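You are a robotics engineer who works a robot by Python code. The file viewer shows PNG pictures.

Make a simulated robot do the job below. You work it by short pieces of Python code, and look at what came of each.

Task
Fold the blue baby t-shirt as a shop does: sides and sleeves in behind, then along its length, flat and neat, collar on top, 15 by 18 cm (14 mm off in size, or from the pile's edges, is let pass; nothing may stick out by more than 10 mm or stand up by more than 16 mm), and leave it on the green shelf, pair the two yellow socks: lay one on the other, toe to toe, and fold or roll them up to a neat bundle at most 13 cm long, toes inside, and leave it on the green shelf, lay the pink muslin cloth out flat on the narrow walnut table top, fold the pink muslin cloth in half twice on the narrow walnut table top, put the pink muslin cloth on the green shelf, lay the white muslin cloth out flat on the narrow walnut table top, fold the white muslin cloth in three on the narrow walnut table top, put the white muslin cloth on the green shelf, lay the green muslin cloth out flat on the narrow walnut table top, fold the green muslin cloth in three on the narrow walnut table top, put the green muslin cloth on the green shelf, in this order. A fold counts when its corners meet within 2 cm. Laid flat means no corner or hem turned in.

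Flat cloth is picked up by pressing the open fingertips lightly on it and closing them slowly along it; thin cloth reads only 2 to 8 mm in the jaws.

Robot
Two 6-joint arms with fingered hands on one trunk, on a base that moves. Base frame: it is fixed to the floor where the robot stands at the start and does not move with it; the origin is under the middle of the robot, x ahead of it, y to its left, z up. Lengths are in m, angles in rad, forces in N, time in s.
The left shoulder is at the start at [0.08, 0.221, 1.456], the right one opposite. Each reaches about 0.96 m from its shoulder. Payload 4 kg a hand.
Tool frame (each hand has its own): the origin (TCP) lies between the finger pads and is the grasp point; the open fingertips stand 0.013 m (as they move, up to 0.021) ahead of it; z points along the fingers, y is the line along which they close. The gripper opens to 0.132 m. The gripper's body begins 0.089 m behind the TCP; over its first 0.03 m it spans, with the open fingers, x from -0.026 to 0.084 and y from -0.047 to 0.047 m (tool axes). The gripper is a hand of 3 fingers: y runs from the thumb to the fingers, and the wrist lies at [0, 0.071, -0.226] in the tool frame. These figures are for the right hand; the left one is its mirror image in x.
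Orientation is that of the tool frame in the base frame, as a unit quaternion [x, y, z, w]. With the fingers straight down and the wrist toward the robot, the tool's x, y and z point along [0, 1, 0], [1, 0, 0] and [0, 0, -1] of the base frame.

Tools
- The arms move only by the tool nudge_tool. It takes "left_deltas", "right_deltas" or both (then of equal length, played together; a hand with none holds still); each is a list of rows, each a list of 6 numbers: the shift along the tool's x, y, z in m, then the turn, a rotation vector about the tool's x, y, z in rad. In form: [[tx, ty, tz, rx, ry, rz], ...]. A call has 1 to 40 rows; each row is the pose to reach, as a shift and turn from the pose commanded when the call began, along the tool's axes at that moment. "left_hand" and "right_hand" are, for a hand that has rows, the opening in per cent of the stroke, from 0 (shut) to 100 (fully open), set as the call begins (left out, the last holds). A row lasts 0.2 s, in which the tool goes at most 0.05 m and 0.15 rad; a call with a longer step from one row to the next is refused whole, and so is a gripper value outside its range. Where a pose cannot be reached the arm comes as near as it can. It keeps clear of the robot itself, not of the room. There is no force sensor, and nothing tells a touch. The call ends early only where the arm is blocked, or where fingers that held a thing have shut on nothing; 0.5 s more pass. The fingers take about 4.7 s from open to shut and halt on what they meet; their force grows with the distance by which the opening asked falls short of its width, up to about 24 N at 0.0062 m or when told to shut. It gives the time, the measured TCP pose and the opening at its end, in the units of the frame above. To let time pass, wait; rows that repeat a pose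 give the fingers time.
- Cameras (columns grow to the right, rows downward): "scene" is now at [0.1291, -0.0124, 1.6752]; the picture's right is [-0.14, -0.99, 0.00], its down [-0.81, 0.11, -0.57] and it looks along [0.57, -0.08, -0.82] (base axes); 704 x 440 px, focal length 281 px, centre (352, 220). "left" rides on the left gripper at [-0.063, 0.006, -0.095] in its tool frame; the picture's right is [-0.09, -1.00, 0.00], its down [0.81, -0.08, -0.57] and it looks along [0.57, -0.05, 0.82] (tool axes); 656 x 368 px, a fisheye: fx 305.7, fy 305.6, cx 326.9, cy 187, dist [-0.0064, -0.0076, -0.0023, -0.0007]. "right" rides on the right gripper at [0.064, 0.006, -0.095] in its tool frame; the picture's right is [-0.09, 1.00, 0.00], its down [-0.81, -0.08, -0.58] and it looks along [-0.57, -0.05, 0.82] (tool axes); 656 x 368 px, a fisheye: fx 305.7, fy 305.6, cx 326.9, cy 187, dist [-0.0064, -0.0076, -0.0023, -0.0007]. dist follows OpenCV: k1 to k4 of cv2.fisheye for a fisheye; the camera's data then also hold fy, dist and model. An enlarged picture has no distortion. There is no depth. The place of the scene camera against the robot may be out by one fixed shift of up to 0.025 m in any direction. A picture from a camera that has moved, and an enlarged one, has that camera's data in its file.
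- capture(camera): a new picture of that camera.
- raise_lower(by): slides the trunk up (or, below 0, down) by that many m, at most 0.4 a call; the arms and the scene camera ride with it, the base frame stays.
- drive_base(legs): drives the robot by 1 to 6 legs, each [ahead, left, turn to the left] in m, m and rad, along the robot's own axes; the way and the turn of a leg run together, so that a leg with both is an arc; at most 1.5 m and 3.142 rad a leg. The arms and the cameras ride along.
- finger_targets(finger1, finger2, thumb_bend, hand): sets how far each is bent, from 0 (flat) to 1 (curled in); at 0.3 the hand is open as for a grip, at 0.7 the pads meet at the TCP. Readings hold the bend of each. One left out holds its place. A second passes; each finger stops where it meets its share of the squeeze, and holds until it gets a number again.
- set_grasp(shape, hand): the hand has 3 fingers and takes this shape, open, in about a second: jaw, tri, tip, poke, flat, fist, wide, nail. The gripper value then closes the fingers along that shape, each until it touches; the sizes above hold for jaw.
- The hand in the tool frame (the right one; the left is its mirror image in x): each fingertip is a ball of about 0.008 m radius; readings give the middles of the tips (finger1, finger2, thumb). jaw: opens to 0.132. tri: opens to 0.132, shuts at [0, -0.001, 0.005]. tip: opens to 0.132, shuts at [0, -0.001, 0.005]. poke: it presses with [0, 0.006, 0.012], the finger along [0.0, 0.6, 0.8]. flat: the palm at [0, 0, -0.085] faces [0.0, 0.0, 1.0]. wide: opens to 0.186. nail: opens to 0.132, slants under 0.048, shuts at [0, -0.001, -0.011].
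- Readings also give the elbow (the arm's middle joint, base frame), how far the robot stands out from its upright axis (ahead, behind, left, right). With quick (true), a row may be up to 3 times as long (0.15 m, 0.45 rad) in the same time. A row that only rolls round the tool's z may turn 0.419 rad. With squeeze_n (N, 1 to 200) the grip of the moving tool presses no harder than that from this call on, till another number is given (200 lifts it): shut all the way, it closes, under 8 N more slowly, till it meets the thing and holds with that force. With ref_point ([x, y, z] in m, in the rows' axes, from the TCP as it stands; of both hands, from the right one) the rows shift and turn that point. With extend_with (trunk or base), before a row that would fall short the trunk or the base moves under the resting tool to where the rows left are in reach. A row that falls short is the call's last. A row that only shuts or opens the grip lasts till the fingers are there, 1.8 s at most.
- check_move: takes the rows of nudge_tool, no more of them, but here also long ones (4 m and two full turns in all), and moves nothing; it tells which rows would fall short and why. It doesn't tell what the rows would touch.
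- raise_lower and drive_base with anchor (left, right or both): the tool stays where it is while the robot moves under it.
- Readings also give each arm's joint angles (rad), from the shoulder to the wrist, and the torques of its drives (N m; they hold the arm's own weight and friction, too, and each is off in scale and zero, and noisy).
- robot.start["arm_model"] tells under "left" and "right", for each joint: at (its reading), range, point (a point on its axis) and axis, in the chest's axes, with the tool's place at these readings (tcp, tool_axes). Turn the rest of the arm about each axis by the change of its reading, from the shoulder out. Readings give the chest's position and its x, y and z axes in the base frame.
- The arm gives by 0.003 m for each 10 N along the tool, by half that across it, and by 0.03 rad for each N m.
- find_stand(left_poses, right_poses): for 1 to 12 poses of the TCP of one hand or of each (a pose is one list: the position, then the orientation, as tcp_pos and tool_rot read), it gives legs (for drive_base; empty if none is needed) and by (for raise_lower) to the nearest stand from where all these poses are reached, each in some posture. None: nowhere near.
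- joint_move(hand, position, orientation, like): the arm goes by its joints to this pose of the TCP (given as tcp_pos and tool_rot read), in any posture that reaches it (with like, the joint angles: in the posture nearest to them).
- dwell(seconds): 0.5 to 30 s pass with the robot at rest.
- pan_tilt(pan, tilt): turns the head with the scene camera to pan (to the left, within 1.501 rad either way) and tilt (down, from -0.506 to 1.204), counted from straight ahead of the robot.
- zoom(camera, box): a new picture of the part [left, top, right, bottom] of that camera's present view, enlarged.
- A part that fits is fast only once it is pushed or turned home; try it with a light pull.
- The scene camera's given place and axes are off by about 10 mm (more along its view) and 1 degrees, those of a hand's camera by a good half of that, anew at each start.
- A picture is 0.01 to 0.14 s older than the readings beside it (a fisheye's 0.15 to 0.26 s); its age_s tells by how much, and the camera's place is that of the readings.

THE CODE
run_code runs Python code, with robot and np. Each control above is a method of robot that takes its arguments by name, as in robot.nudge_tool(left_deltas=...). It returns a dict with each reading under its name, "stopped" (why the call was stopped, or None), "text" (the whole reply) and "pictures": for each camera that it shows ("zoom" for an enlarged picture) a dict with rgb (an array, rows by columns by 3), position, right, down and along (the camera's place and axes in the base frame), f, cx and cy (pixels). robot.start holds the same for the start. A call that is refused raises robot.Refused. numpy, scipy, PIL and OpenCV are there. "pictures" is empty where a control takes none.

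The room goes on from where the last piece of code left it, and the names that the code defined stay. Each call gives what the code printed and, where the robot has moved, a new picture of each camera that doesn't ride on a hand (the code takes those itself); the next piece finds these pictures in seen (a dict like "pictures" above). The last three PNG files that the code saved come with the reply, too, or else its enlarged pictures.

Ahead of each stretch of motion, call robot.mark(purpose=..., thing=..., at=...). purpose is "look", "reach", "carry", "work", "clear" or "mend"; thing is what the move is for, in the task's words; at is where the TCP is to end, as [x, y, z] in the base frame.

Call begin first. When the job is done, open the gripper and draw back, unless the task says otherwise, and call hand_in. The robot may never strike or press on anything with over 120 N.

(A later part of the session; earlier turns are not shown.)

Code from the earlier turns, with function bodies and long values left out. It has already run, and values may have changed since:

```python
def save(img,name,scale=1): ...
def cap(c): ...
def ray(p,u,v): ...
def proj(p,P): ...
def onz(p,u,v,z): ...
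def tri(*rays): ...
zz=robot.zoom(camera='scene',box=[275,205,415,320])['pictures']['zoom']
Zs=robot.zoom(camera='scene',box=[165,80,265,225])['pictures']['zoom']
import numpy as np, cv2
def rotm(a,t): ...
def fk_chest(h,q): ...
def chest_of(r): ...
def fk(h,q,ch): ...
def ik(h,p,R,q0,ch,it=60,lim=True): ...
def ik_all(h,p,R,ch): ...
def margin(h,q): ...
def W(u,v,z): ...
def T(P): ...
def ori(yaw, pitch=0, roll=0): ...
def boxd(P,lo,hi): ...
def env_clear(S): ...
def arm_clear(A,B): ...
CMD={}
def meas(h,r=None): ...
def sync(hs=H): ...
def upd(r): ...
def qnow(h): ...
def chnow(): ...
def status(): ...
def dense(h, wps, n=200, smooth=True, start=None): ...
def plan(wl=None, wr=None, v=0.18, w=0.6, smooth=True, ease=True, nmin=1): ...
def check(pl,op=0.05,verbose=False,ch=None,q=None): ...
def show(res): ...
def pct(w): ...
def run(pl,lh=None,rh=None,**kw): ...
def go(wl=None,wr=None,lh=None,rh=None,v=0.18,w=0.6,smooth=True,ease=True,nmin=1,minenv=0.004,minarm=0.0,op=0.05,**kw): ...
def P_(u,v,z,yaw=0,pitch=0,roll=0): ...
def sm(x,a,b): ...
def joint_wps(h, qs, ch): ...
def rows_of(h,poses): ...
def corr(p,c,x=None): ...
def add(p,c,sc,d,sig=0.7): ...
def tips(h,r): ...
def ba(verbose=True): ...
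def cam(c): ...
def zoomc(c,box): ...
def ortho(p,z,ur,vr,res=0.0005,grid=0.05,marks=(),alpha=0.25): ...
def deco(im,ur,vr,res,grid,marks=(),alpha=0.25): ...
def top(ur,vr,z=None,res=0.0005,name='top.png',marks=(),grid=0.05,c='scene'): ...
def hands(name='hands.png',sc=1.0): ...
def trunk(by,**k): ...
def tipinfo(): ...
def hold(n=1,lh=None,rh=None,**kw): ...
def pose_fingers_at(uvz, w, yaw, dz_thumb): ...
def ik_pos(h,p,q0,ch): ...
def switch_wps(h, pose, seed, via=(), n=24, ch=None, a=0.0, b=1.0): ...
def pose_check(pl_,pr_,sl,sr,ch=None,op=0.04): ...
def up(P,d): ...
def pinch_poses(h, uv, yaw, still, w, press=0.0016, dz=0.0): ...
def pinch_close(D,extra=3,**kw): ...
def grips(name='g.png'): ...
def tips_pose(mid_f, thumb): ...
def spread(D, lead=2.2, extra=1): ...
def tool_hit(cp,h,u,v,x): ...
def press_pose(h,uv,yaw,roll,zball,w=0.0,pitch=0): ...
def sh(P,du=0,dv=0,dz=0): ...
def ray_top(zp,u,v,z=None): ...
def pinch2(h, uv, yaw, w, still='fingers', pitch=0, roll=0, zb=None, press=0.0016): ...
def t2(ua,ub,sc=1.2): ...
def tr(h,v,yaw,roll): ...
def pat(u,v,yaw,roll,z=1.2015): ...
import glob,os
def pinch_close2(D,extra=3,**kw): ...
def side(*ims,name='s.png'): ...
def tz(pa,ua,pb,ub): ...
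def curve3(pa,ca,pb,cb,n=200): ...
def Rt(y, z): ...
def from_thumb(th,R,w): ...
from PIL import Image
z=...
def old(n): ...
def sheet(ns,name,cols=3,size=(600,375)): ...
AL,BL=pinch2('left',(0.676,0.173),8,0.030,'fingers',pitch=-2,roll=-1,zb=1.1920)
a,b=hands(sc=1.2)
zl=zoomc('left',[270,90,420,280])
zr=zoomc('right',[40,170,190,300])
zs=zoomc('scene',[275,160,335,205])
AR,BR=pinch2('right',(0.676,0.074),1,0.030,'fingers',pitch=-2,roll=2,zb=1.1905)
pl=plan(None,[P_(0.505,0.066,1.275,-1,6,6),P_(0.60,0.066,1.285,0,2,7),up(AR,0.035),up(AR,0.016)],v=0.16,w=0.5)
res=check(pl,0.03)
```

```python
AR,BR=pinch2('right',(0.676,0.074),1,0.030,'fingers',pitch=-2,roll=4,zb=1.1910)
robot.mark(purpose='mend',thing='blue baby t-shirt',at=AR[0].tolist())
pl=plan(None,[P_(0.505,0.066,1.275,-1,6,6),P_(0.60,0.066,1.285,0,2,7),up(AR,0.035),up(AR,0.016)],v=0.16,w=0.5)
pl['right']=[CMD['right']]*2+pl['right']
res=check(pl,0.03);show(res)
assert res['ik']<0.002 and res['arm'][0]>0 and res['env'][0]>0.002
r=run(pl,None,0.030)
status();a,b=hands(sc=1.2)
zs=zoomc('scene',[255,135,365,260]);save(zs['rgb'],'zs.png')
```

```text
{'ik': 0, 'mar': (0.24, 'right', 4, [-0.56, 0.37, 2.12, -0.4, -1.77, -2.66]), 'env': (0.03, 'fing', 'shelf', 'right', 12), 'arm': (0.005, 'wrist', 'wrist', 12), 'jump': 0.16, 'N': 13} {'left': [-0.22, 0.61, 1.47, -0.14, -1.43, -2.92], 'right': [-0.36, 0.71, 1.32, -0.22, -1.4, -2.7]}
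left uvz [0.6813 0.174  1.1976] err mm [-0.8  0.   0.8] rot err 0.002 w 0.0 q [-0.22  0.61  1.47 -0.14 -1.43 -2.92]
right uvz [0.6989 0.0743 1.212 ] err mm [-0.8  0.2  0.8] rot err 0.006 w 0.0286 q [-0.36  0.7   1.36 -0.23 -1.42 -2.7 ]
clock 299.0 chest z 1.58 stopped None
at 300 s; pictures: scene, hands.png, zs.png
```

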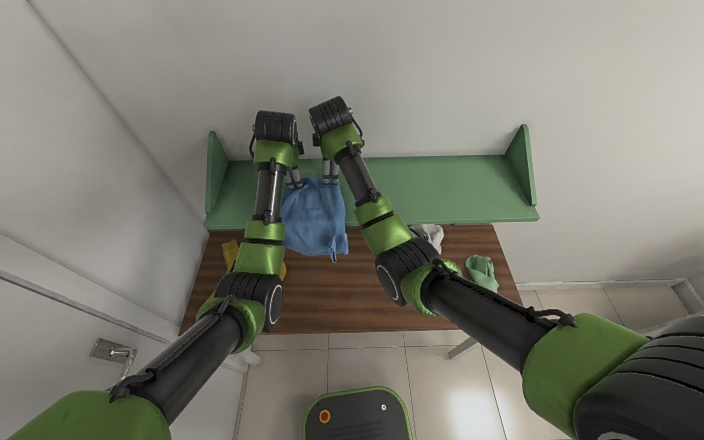

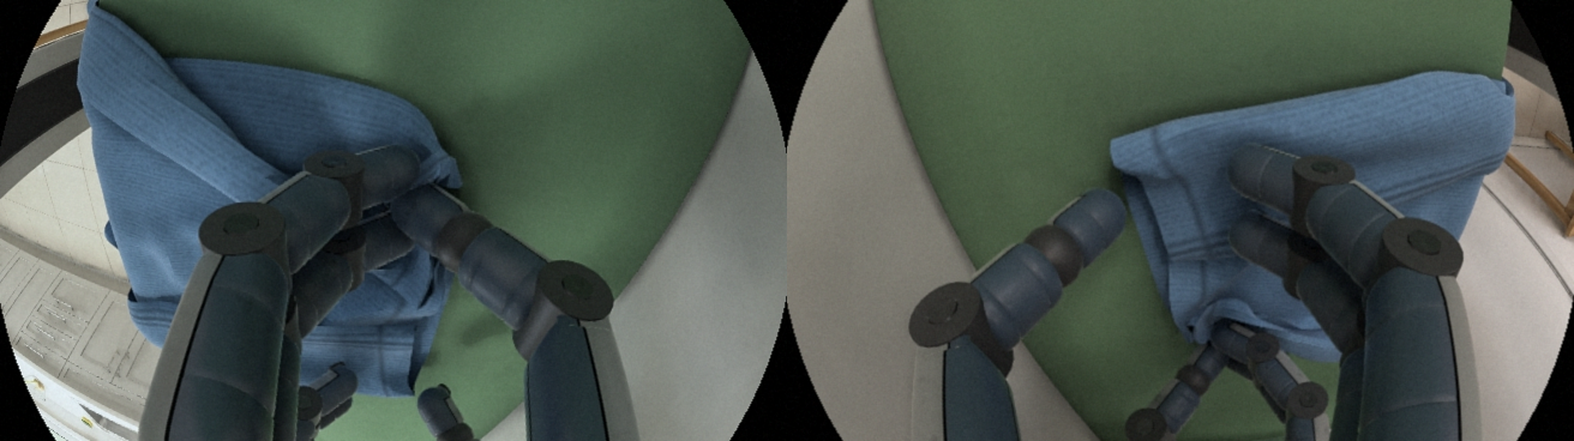

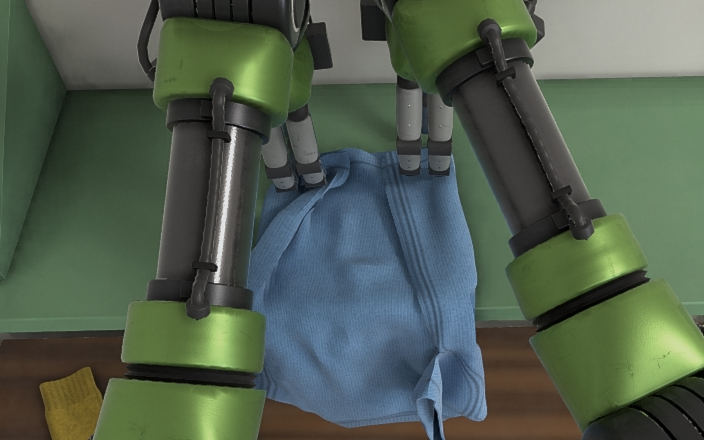

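```python
print('hem edge',[np.round(T(onz(b,(x-787)/1.2,y/1.2,1.188)),4) for x,y in ((1122,175),(1140,225),(1168,290))])
robot.mark(purpose='mend',thing='blue baby t-shirt',at=BR[0].tolist())
r=go(None,[AR],v=0.04,op=0.03,minenv=0.002);status()
zr0=zoomc('right',[230,90,420,280])
r=pinch_close({'right':(AR,BR)})
status();a,b=hands(sc=1.2);zr=zoomc('right',[230,90,420,280]);side(zr0['rgb'],zr['rgb'])
```

```text
hem edge [array([0.7171, 0.0721, 1.188 ]), array([0.714 , 0.0947, 1.188 ]), array([0.707 , 0.1332, 1.188 ])]
left uvz [0.681  0.1738 1.1976] err mm [-1.1 -0.1  0.8] rot err 0.002 w 0.0 q [-0.22  0.61  1.47 -0.14 -1.43 -2.92]
right uvz [0.6985 0.0743 1.1977] err mm [-1.2  0.3  2.5] rot err 0.006 w 0.0301 q [-0.36  0.68  1.33 -0.23 -1.38 -2.69]
clock 301.2 chest z 1.58 stopped None
left uvz [0.6811 0.1739 1.1978] err mm [-1.  0.  1.] rot err 0.002 w 0.0 q [-0.22  0.61  1.47 -0.14 -1.43 -2.92]
right uvz [0.6817 0.0741 1.1986] err mm [-0.5  0.3  2.8] rot err 0.008 w 0.0 q [-0.37  0.64  1.41 -0.23 -1.42 -2.69]
clock 303.7 chest z 1.58 stopped None
at 305 s; pictures: scene, hands.png, s.png
```

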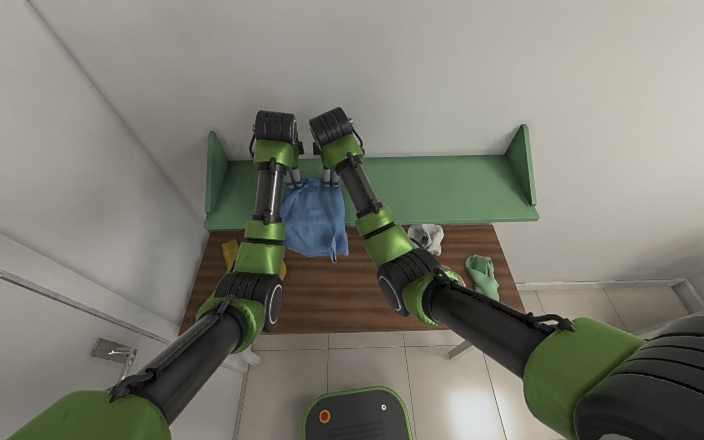

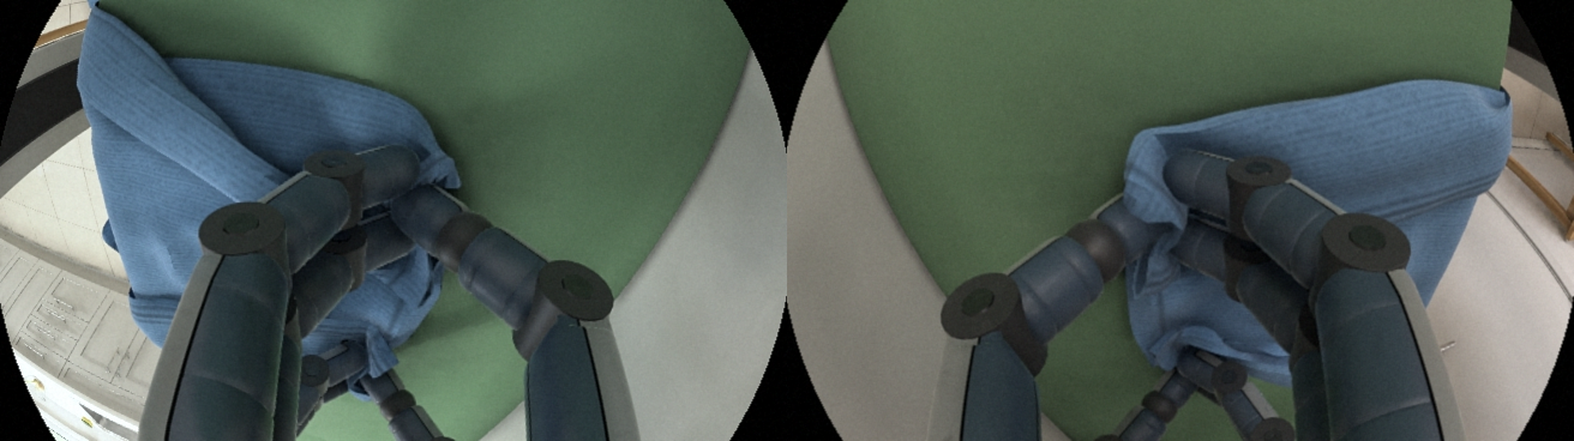

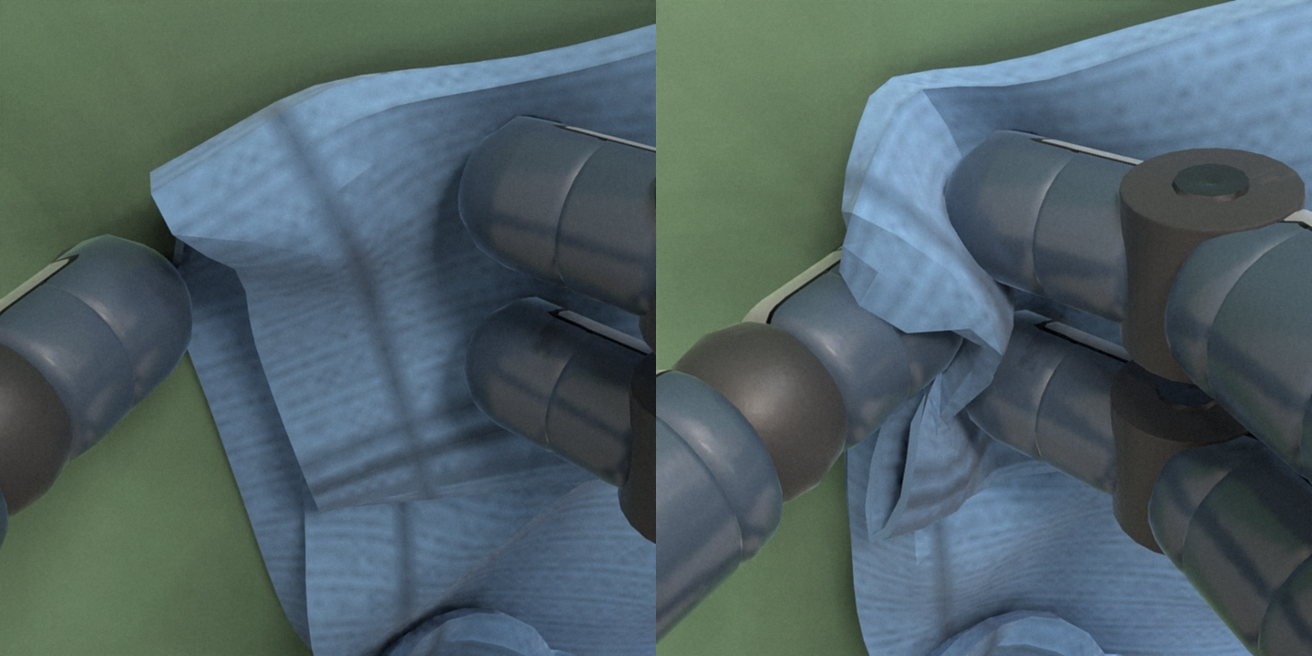

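```python
wl=[P_(0.675,0.172,1.235,8,0,-4),P_(0.56,0.135,1.25,4,4,-4),P_(0.43,0.10,1.22,0,4,-4)]
wr=[P_(0.675,0.072,1.235,1,0,5),P_(0.56,0.033,1.25,0,4,5),P_(0.43,-0.002,1.22,0,4,5)]
pl=plan(wl,wr,v=0.14,w=0.4);res=check(pl,0.0);show(res)
assert res['ik']<0.002 and res['arm'][0]>0 and res['env'][0]>0.003
robot.mark(purpose='mend',thing='blue baby t-shirt',at=wl[-1][0].tolist())
r=run(pl)
status();a,b=hands(sc=1.2)
```

```text
{'ik': 0, 'mar': (0.08, 'left', 0, [-0.21, 0.62, 1.46, -0.13, -1.43, -2.92]), 'env': (0.022, 'fing', 'shelf', 'right', 0), 'arm': (0.007, 'wrist', 'wrist', 0), 'jump': 0.13, 'N': 13} {'left': [-0.48, 0.05, 2.38, -0.2, -1.67, -2.85], 'right': [-0.56, 0.04, 2.39, -0.39, -1.73, -2.65]}
left uvz [0.4302 0.0998 1.2203] err mm [ 0.2 -0.2  0.3] rot err 0.006 w 0.0 q [-0.49  0.04  2.38 -0.22 -1.67 -2.84]
right uvz [ 0.4298 -0.0027  1.2195] err mm [-0.2 -0.7 -0.5] rot err 0.008 w 0.0 q [-0.56  0.03  2.4  -0.39 -1.72 -2.65]
clock 307.8 chest z 1.58 stopped None
at 308 s; pictures: scene, hands.png
```

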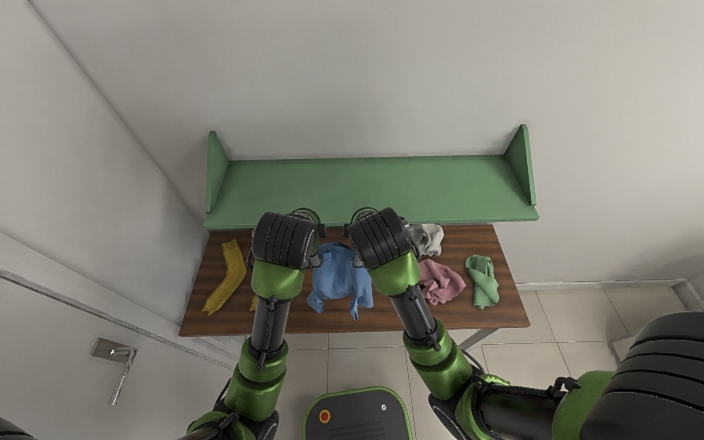

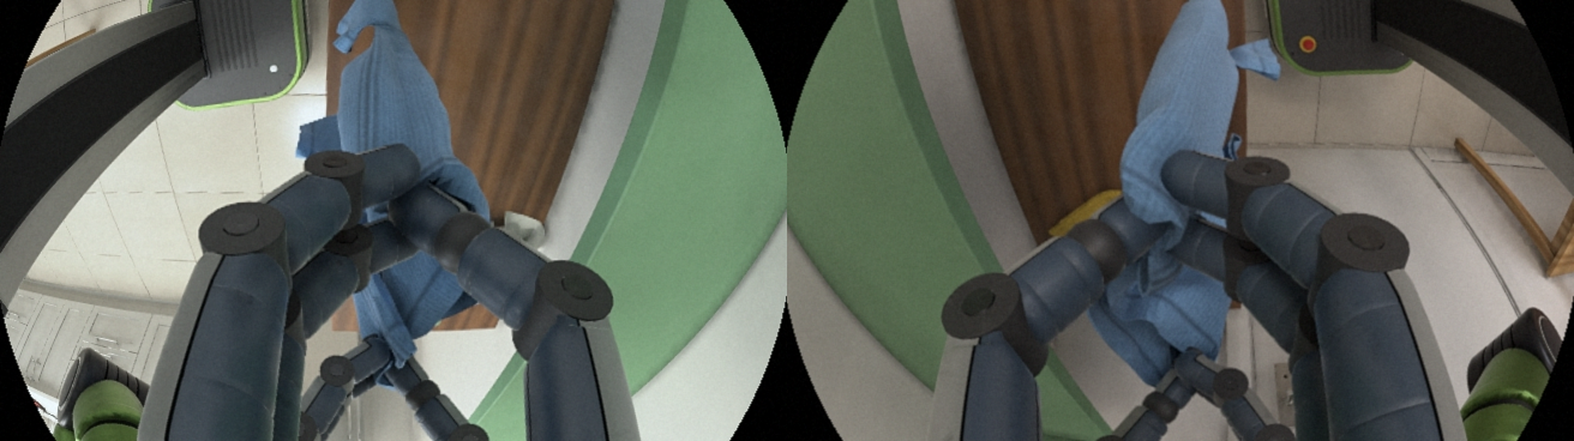

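```python
zs=zoomc('scene',[285,225,395,330]);zl=zoomc('left',[220,0,460,330]);zr=zoomc('right',[200,0,440,330]);side(zl['rgb'],zr['rgb']);save(zs['rgb'],'zs.png')
```

```text
at 311 s; pictures: s.png, zs.png
```

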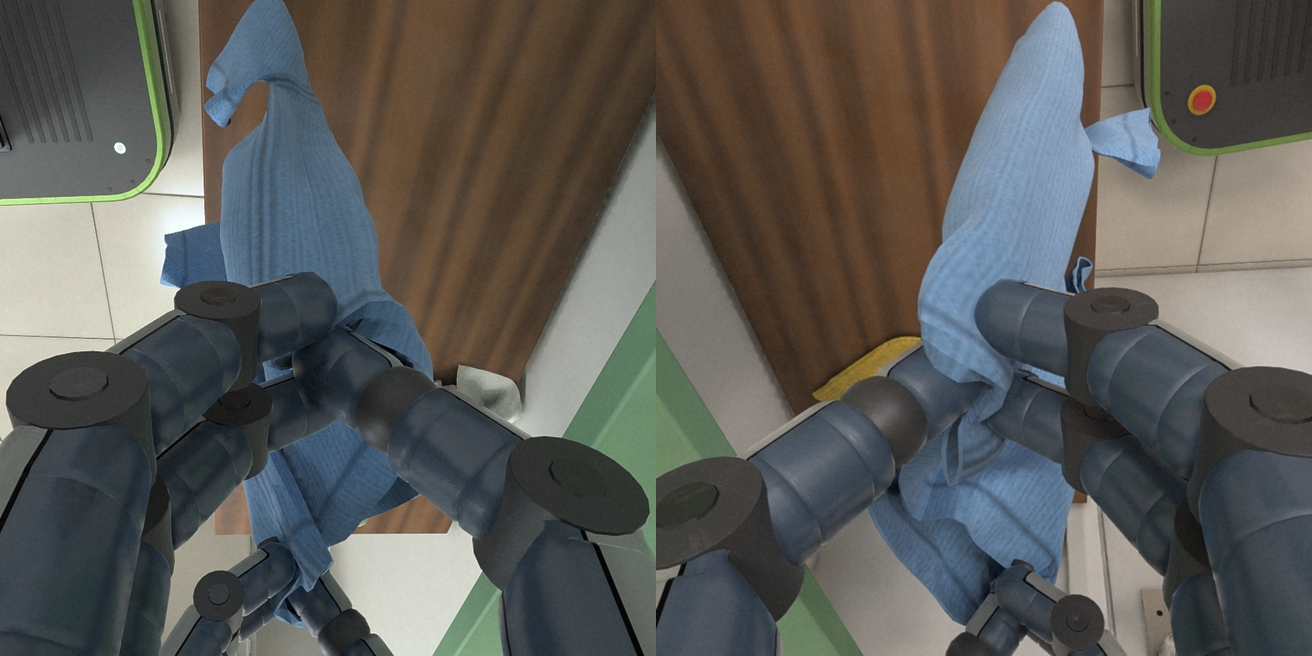

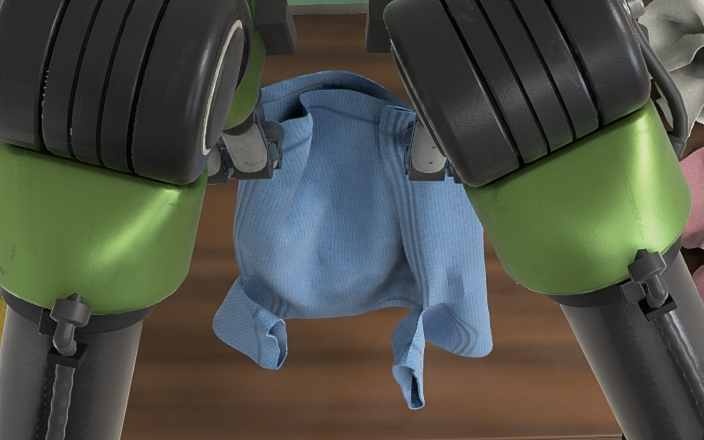

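```python
wl=[P_(0.40,0.090,1.14,-2,12,-4),P_(0.44,0.088,1.085,-2,24,-4),P_(0.50,0.088,1.03,-2,35,-4)]
wr=[P_(0.40,-0.014,1.14,2,12,5),P_(0.44,-0.016,1.085,2,24,5),P_(0.50,-0.016,1.03,2,35,5)]
pl=plan(wl,wr,v=0.14,w=0.5);res=check(pl,0.0);show(res)
c,C=chnow();pose_check(wl[-1],wr[-1],res['qend']['left'],res['qend']['right'],ch=(c-[0,0,0.225],C),op=0)
assert res['ik']<0.002 and res['arm'][0]>0 and res['env'][0]>0.003
robot.mark(purpose='mend',thing='blue baby t-shirt',at=W(0.68,0.088,0.83).tolist())
r=run(pl)
r=trunk(-0.225,anchor='both');print(r['text'][:300])
status();a,b=hands(sc=1.2)
zs=zoomc('scene',[250,170,420,310]);save(zs['rgb'],'zs.png')
```

```text
{'ik': 0, 'mar': (0.16, 'left', 0, [-0.49, 0.02, 2.38, -0.21, -1.64, -2.84]), 'env': (0.071, 'palm', 'shelf', 'left', 10), 'arm': (0.031, 'wrist', 'wrist', 0), 'jump': 0.17, 'N': 11} {'left': [-0.55, -0.25, 1.83, -0.91, -0.45, -2.15], 'right': [-0.58, -0.29, 1.86, -1.13, -0.65, -1.88]}
[-0.55 -0.09  2.38 -0.41 -1.03 -2.79] 0.0 [-0.58 -0.13  2.41 -0.65 -1.12 -2.6 ] 0.0 (0.071, 'palm', 'shelf') (0.071, 'palm', 'shelf') (0.038, 'wrist', 'wrist')
clock: 317.3
left_tcp_pos: [0.5053, 0.032, 1.0315]
left_tool_rot: [-0.616, 0.728, -0.242, 0.181]
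left_grip_width: 0.0
left_shape: jaw
left_bend: [0.71, 0.73, 0.71]
left_fingertips: [[-0.0125, 0.0051, 0.0072], [0.0123, -0.0001, 0.0038], [0.0007, 0.0004, 0.0]]
left_joint angles: [-0.56, -0.101, 0.0, 2
left uvz [0.4987 0.0874 1.0315] err mm [0. 0. 0.] rot err 0.0 w 0.0 q [-0.56 -0.1   2.39 -0.42 -1.03 -2.78]
right uvz [ 0.4996 -0.0162  1.0305] err mm [0. 0. 0.] rot err 0.0 w 0.0 q [-0.58 -0.14  2.42 -0.65 -1.11 -2.59]
clock 317.3 chest z 1.3574 stopped None
at 318 s; pictures: scene, hands.png, zs.png
```

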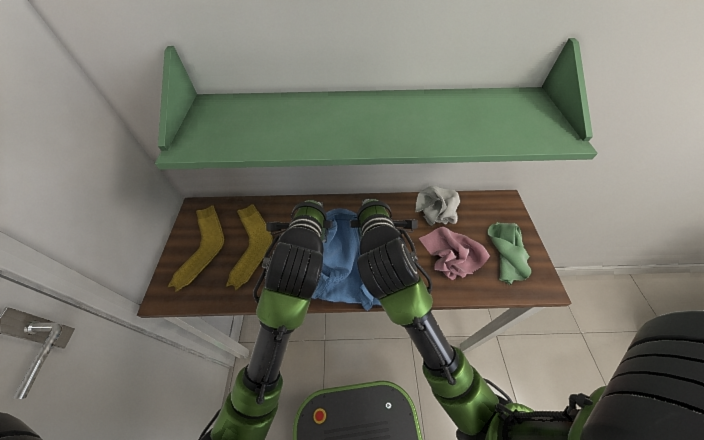

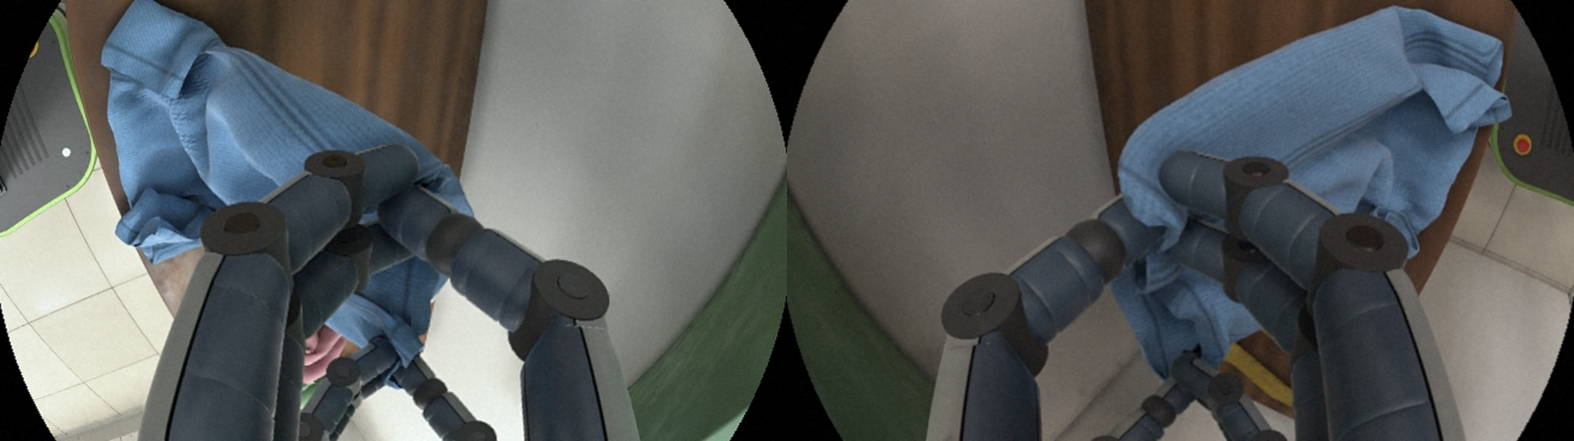

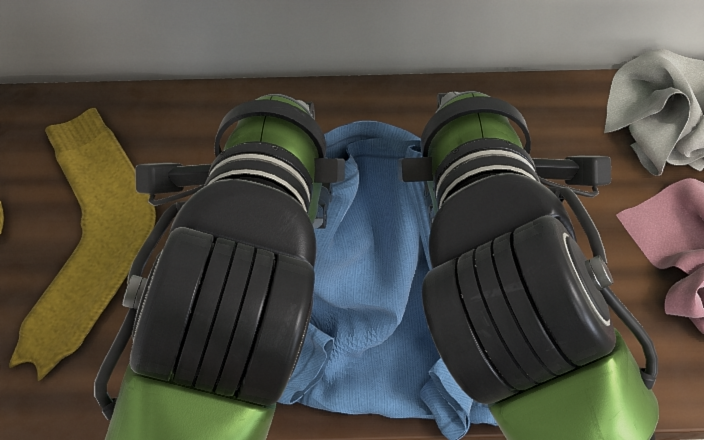

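```python
zs=zoomc('scene',[295,255,395,320]);zl=zoomc('left',[60,0,260,230]);zr=zoomc('right',[420,0,620,230]);side(zl['rgb'],zr['rgb']);save(zs['rgb'],'zs.png')
print(T(onz(zs,300,315,0.81)))
```

```text
[0.3904 0.0608 0.81  ]
at 318 s; pictures: s.png, zs.png
```

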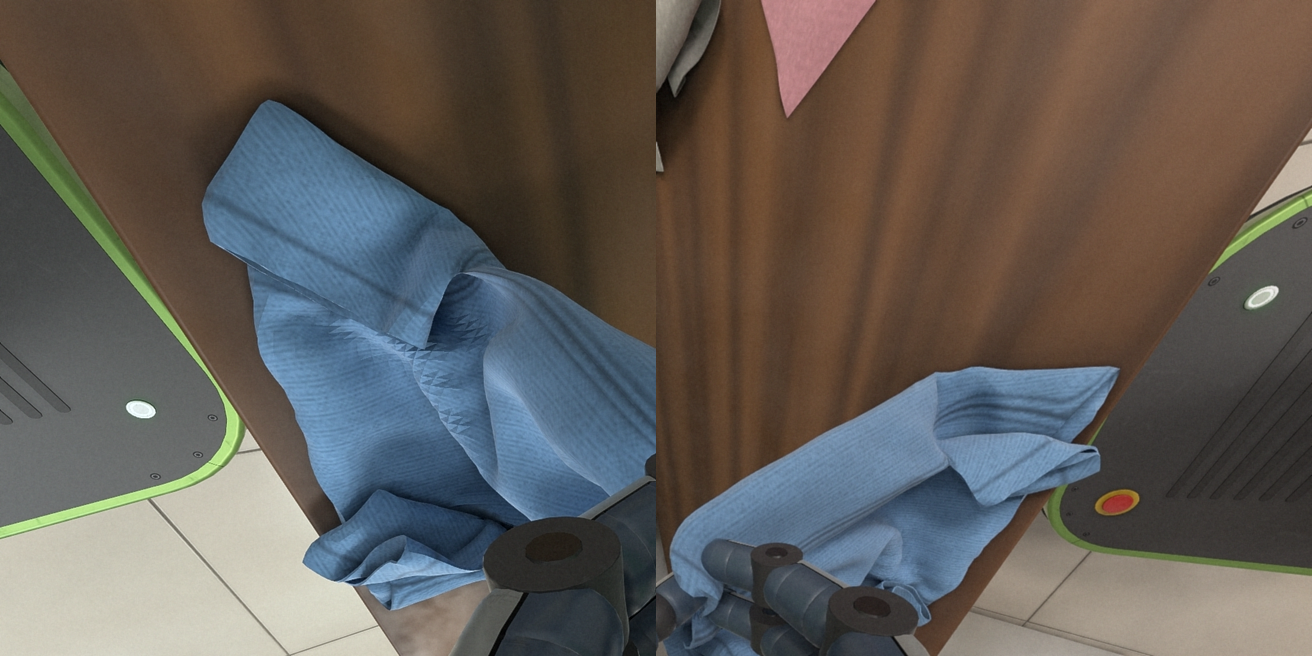

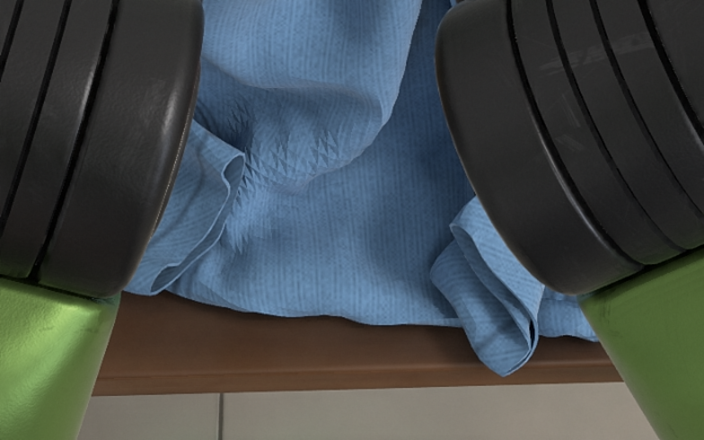

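```python
wl=[P_(0.58,0.089,0.955,-2,38,-4),P_(0.66,0.090,0.872,-2,28,-4),P_(0.715,0.091,0.832,-2,14,-4)]
wr=[P_(0.58,-0.017,0.955,2,38,5),P_(0.66,-0.018,0.872,2,28,5),P_(0.715,-0.019,0.832,2,14,5)]
pl=plan(wl,wr,v=0.12,w=0.5);res=check(pl,0.0);show(res)
assert res['ik']<0.002 and res['arm'][0]>0 and res['env'][0]>0.003
robot.mark(purpose='mend',thing='blue baby t-shirt',at=wl[-1][0].tolist())
r=run(pl)
status();a,b=hands(sc=1.2)
zp=top((0.33,0.79),(-0.2,0.28),res=0.0007)
```

```text
{'ik': 0, 'mar': (0.12, 'left', 14, [-0.33, 0.48, 1.17, -0.15, -0.71, -2.88]), 'env': (0.027, 'fing', 'table', 'left', 14), 'arm': (0.037, 'wrist', 'wrist', 0), 'jump': 0.14, 'N': 15} {'left': [-0.33, 0.48, 1.17, -0.15, -0.71, -2.88], 'right': [-0.22, 0.38, 1.33, -0.26, -0.79, -2.73]}
left uvz [0.7157 0.0908 0.8314] err mm [ 0.7 -0.2 -0.6] rot err 0.005 w 0.0 q [-0.33  0.47  1.2  -0.16 -0.72 -2.88]
right uvz [ 0.716  -0.0187  0.8321] err mm [1.  0.3 0.1] rot err 0.01 w 0.0 q [-0.22  0.36  1.35 -0.26 -0.79 -2.73]
clock 322.1 chest z 1.3574 stopped None
at 322 s; pictures: scene, hands.png, top.png
```

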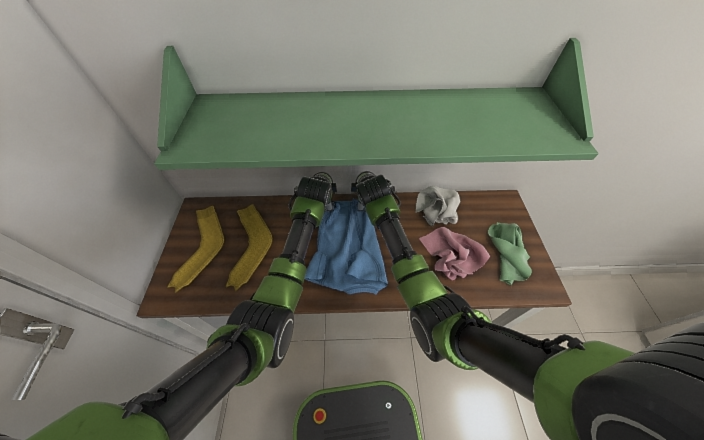

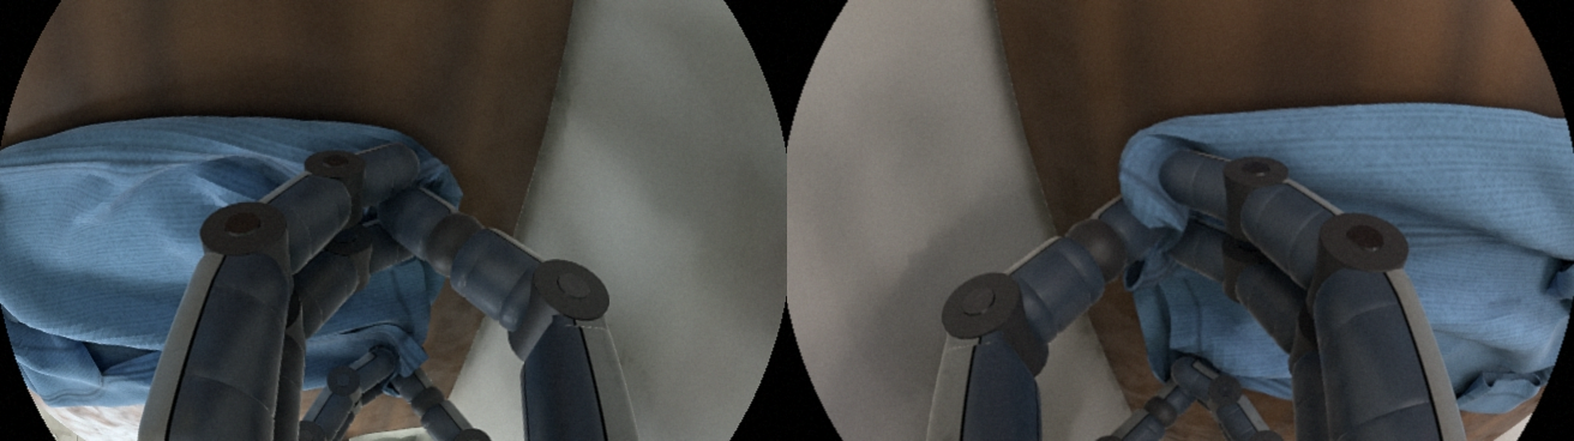

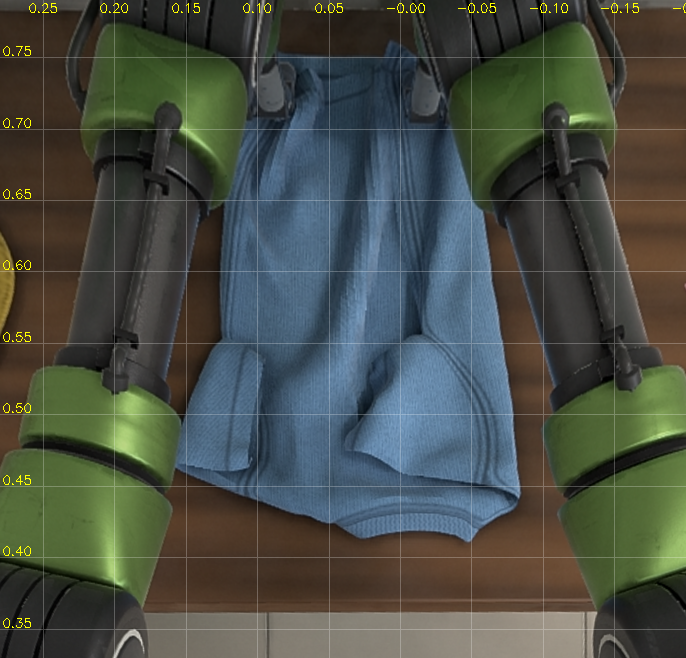

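```python
im=Image.open(glob.glob('pics/008_*.png')[0]);print(im.info)
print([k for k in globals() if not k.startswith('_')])
```

```text
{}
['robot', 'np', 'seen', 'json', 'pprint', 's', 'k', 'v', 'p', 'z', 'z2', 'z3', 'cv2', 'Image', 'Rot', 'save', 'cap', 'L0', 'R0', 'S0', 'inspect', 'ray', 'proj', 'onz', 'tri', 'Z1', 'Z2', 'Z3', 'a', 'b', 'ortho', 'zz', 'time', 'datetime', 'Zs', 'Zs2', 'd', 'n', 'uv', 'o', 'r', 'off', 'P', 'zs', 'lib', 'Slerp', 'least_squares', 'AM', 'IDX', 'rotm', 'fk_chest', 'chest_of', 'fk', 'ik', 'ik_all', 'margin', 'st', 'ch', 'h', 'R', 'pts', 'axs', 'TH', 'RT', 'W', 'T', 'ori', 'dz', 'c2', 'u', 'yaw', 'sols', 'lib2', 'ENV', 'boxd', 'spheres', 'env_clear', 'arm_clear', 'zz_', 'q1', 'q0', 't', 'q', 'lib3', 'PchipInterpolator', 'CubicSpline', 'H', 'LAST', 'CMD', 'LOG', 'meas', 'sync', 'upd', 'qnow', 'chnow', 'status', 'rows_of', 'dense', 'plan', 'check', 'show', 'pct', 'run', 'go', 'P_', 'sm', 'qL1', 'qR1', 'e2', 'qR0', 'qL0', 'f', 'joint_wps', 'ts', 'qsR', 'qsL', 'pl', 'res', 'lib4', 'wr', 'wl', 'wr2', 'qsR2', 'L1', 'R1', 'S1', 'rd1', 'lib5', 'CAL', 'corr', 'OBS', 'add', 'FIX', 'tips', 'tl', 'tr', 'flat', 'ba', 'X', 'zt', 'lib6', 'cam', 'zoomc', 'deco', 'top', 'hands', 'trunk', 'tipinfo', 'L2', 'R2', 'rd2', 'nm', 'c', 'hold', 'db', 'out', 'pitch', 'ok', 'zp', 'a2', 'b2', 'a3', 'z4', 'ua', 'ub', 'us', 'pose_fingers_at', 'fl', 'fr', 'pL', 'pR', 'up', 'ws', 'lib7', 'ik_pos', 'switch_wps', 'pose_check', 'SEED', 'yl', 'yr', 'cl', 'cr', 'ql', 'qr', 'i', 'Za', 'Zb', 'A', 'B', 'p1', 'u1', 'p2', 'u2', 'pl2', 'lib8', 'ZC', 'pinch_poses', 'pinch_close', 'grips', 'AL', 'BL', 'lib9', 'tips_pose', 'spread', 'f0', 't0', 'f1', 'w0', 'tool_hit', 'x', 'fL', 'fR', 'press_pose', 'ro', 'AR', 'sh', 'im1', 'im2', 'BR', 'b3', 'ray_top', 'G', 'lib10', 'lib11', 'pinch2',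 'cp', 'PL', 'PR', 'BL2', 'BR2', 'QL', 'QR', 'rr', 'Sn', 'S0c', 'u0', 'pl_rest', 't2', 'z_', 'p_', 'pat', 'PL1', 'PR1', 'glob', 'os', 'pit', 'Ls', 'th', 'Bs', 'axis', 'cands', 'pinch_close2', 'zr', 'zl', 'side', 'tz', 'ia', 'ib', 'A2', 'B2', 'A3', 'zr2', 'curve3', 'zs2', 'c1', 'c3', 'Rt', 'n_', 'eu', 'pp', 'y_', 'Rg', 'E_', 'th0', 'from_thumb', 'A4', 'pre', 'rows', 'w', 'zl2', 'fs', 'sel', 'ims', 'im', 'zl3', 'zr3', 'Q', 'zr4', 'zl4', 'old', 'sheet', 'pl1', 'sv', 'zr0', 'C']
at 322 s; pictures: none, as the robot has not moved
```

```python
for nm in ('Zs','Zs2','Z1','Z2','S0c'):
    v_=globals()[nm];print(nm,type(v_),v_['rgb'].shape if isinstance(v_,dict) and 'rgb' in v_ else None)
Z0=corr(Zs,'scene')
i0=ortho(Z0,0.806,(0.36,0.79),(-0.2,0.28),0.0007,grid=0.05)
zp=top((0.36,0.79),(-0.2,0.28),res=0.0007,name=None)
i1=ortho(zp,0.808,(0.36,0.79),(-0.2,0.28),0.0007,grid=0.05)
side(i0,i1)
zq=zoomc('scene',[295,195,395,300]);save(zq['rgb'],'zs.png')
```

```text
Zs <class 'dict'> (440, 704, 3)
Zs2 <class 'dict'> (440, 704, 3)
Z1 <class 'dict'> (440, 704, 3)
Z2 <class 'dict'> (440, 704, 3)
S0c <class 'dict'> (440, 704, 3)
at 322 s; pictures: s.png, zs.png
```

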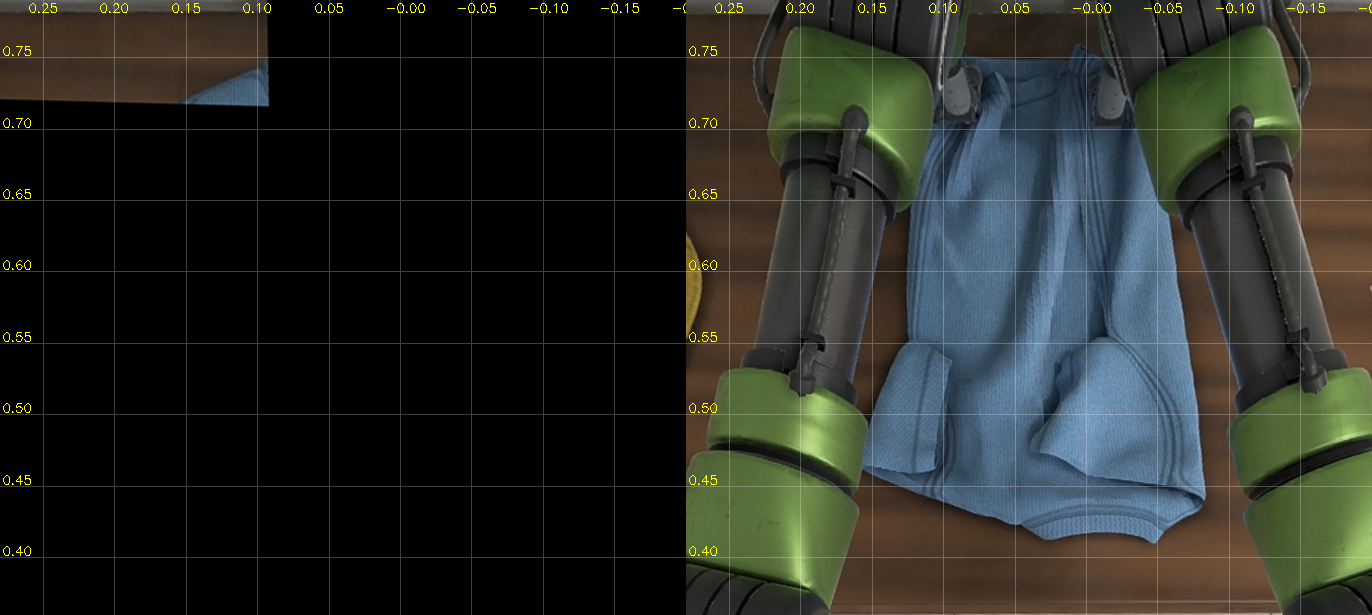

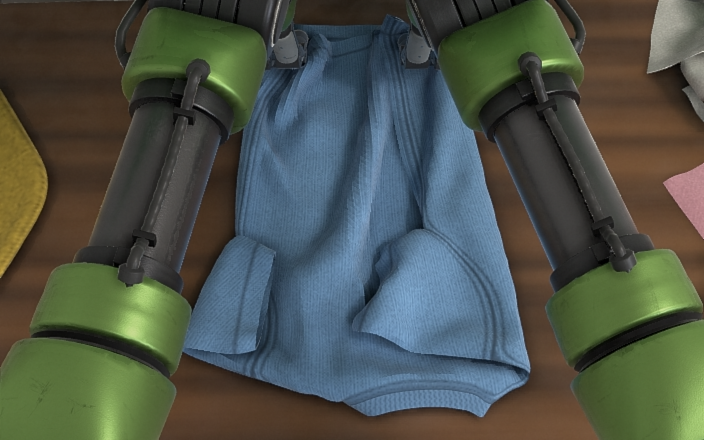

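```python
ims=[]
for nm in ('Z1','Z2','Z3','zz'):
    v_=globals()[nm]
    if isinstance(v_,dict):ims.append(cv2.resize(v_['rgb'],(352,220)))
side(*ims,name='old.png')
Z0=corr(z,'scene') if isinstance(z,dict) else None
for nm in ('z2','z3','z4','Za','Zb'):
    v_=globals()[nm];print(nm,type(v_), np.array_equal(v_['rgb'],old(8)) if isinstance(v_,dict) else None, np.array_equal(v_['rgb'],old(2)) if isinstance(v_,dict) else None)
for nm in ('Z1','Z2','Z3'):
    v_=globals()[nm];print(nm,[np.array_equal(v_['rgb'],old(k)) for k in (2,3,4,8,9,10)])
```

```text
Traceback (most recent call last):
  File "code153", line 8, in <module>
    v_=globals()[nm];print(nm,type(v_), np.array_equal(v_['rgb'],old(8)) if isinstance(v_,dict) else None, np.array_equal(v_['rgb'],old(2)) if isinstance(v_,dict) else None)
                                                       ~~^^^^^^^
KeyError: 'rgb'
at 322 s; pictures: old.png
```

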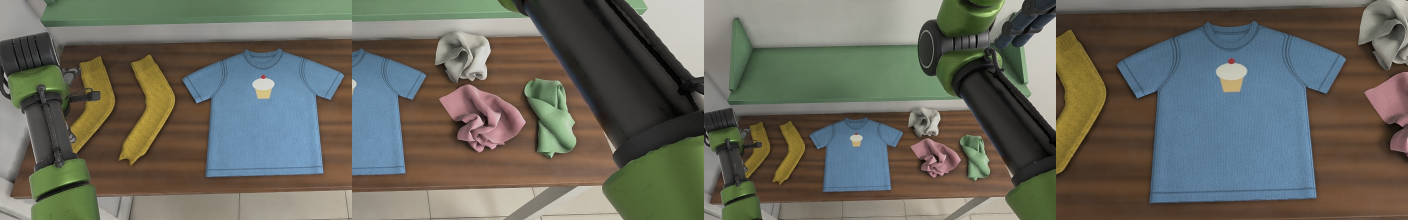

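```python
i0=ortho(corr(zz,'scene'),0.806,(0.36,0.79),(-0.2,0.28),0.0007,grid=0.05)
side(i0,i1)
```

```text
at 322 s; pictures: s.png
```

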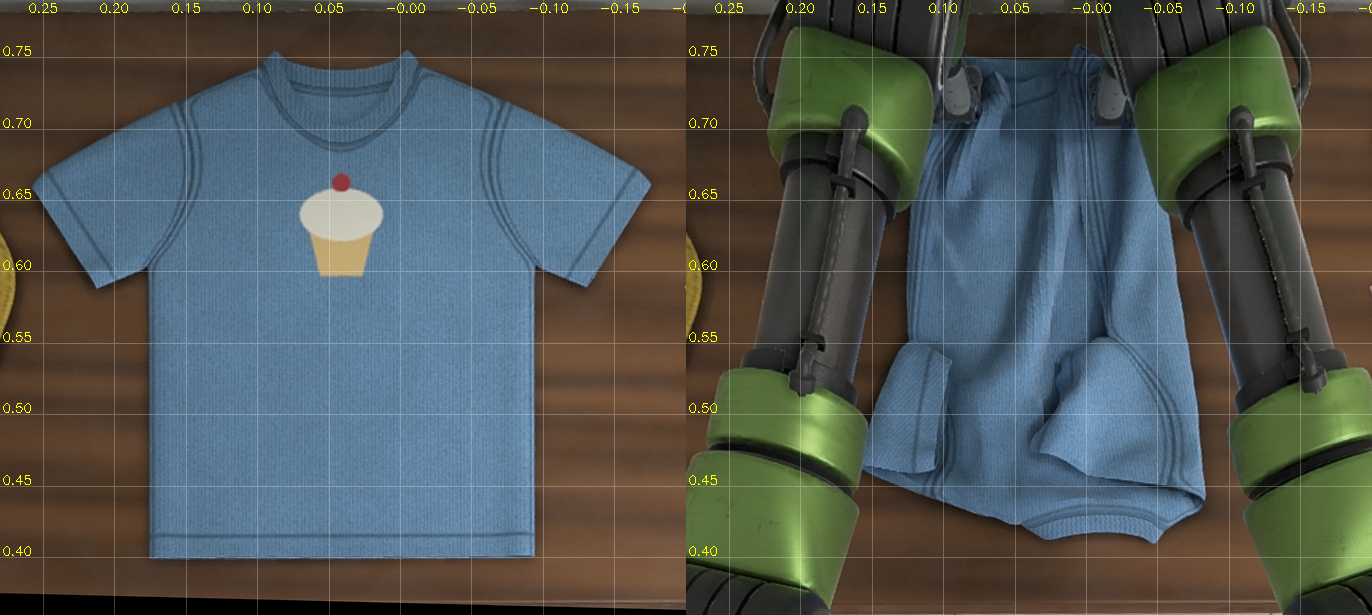

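```python
wl=[P_(0.717,0.056,0.826,-3,12,-4)]
wr=[P_(0.717,-0.056,0.822,2,12,5)]
robot.mark(purpose='mend',thing='blue baby t-shirt',at=wl[-1][0].tolist())
r=go(wl,wr,v=0.07,op=0.0,minenv=0.003)
status();a,b=hands(sc=1.2)
zp=top((0.36,0.79),(-0.2,0.22),res=0.0006,z=0.808)
```

```text
left uvz [0.7173 0.0558 0.8247] err mm [ 0.3 -0.2 -1.3] rot err 0.003 w 0.0 q [-0.38  0.52  1.1  -0.19 -0.72 -2.82]
right uvz [ 0.7188 -0.0559  0.8225] err mm [1.8 0.1 0.5] rot err 0.008 w 0.0 q [-0.15  0.36  1.35 -0.16 -0.79 -2.84]
clock 323.7 chest z 1.3574 stopped None
at 324 s; pictures: scene, hands.png, top.png
```

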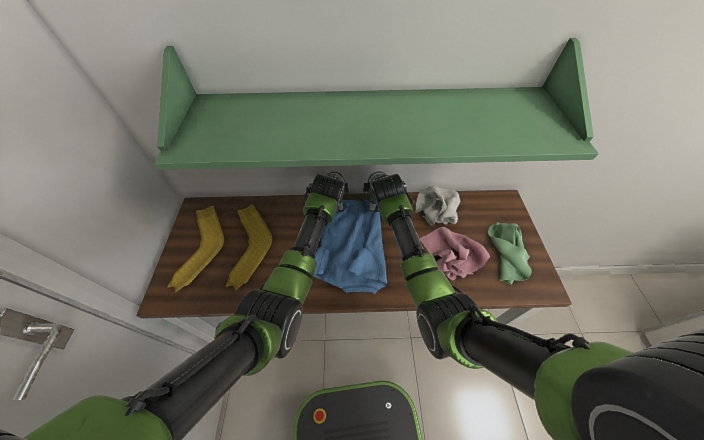

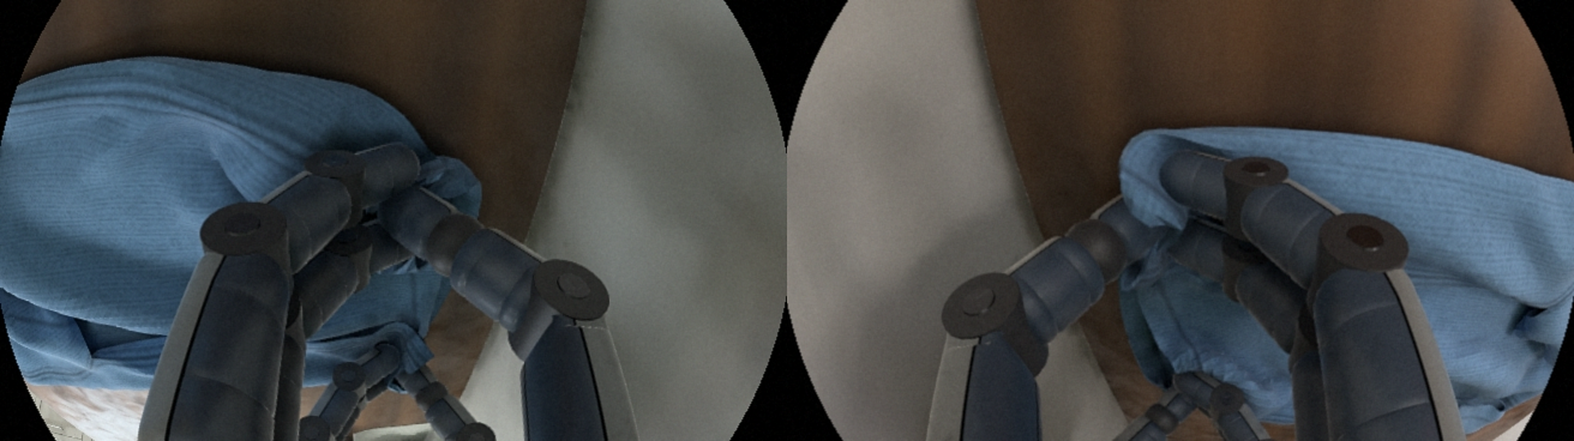

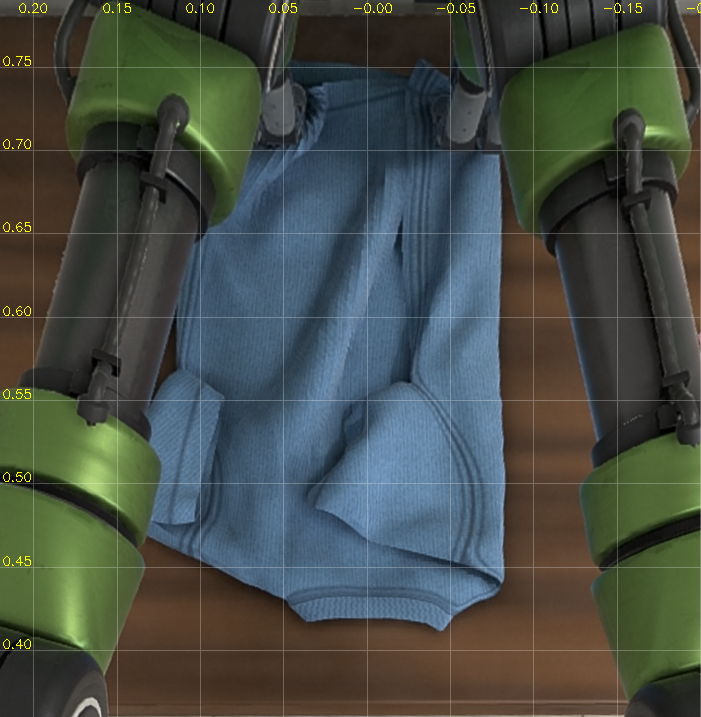

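```python
tg=P_(0.485,0.085,0.865,10,0,28)
wr=[P_(0.715,-0.056,0.852,2,14,5),P_(0.60,-0.02,0.885,4,14,18),tg]
pl=plan(None,wr,v=0.18,w=0.6);pl['right']=[CMD['right']]*2+pl['right']
res=check(pl,0.03);show(res)
assert res['ik']<0.002 and res['arm'][0]>0 and res['env'][0]>0.003
robot.mark(purpose='mend',thing='blue baby t-shirt',at=tg[0].tolist())
r=run(pl,None,0.030)
status();a,b=hands(sc=1.2)
zr=zoomc('right',[220,30,440,250]);zl=zoomc('left',[0,60,220,280]);side(zl['rgb'],zr['rgb'])
```

```text
{'ik': 0, 'mar': (0.12, 'right', 4, [-0.14, 0.29, 1.56, -0.08, -0.89, -2.88]), 'env': (0.015, 'fing', 'table', 'right', 0), 'arm': (0.013, 'fore', 'palm', 12), 'jump': 0.15, 'N': 13} {'left': [-0.38, 0.52, 1.1, -0.19, -0.72, -2.82], 'right': [-0.41, -0.04, 1.94, 0.09, -1.02, -2.62]}
left uvz [0.7172 0.0556 0.8249] err mm [ 0.2 -0.4 -1.1] rot err 0.003 w 0.0 q [-0.38  0.53  1.09 -0.2  -0.72 -2.82]
right uvz [0.4857 0.0858 0.8647] err mm [ 0.7  0.8 -0.3] rot err 0.004 w 0.0306 q [-0.42 -0.04  1.95  0.09 -1.01 -2.62]
clock 328.3 chest z 1.3574 stopped None
at 328 s; pictures: scene, hands.png, s.png
```

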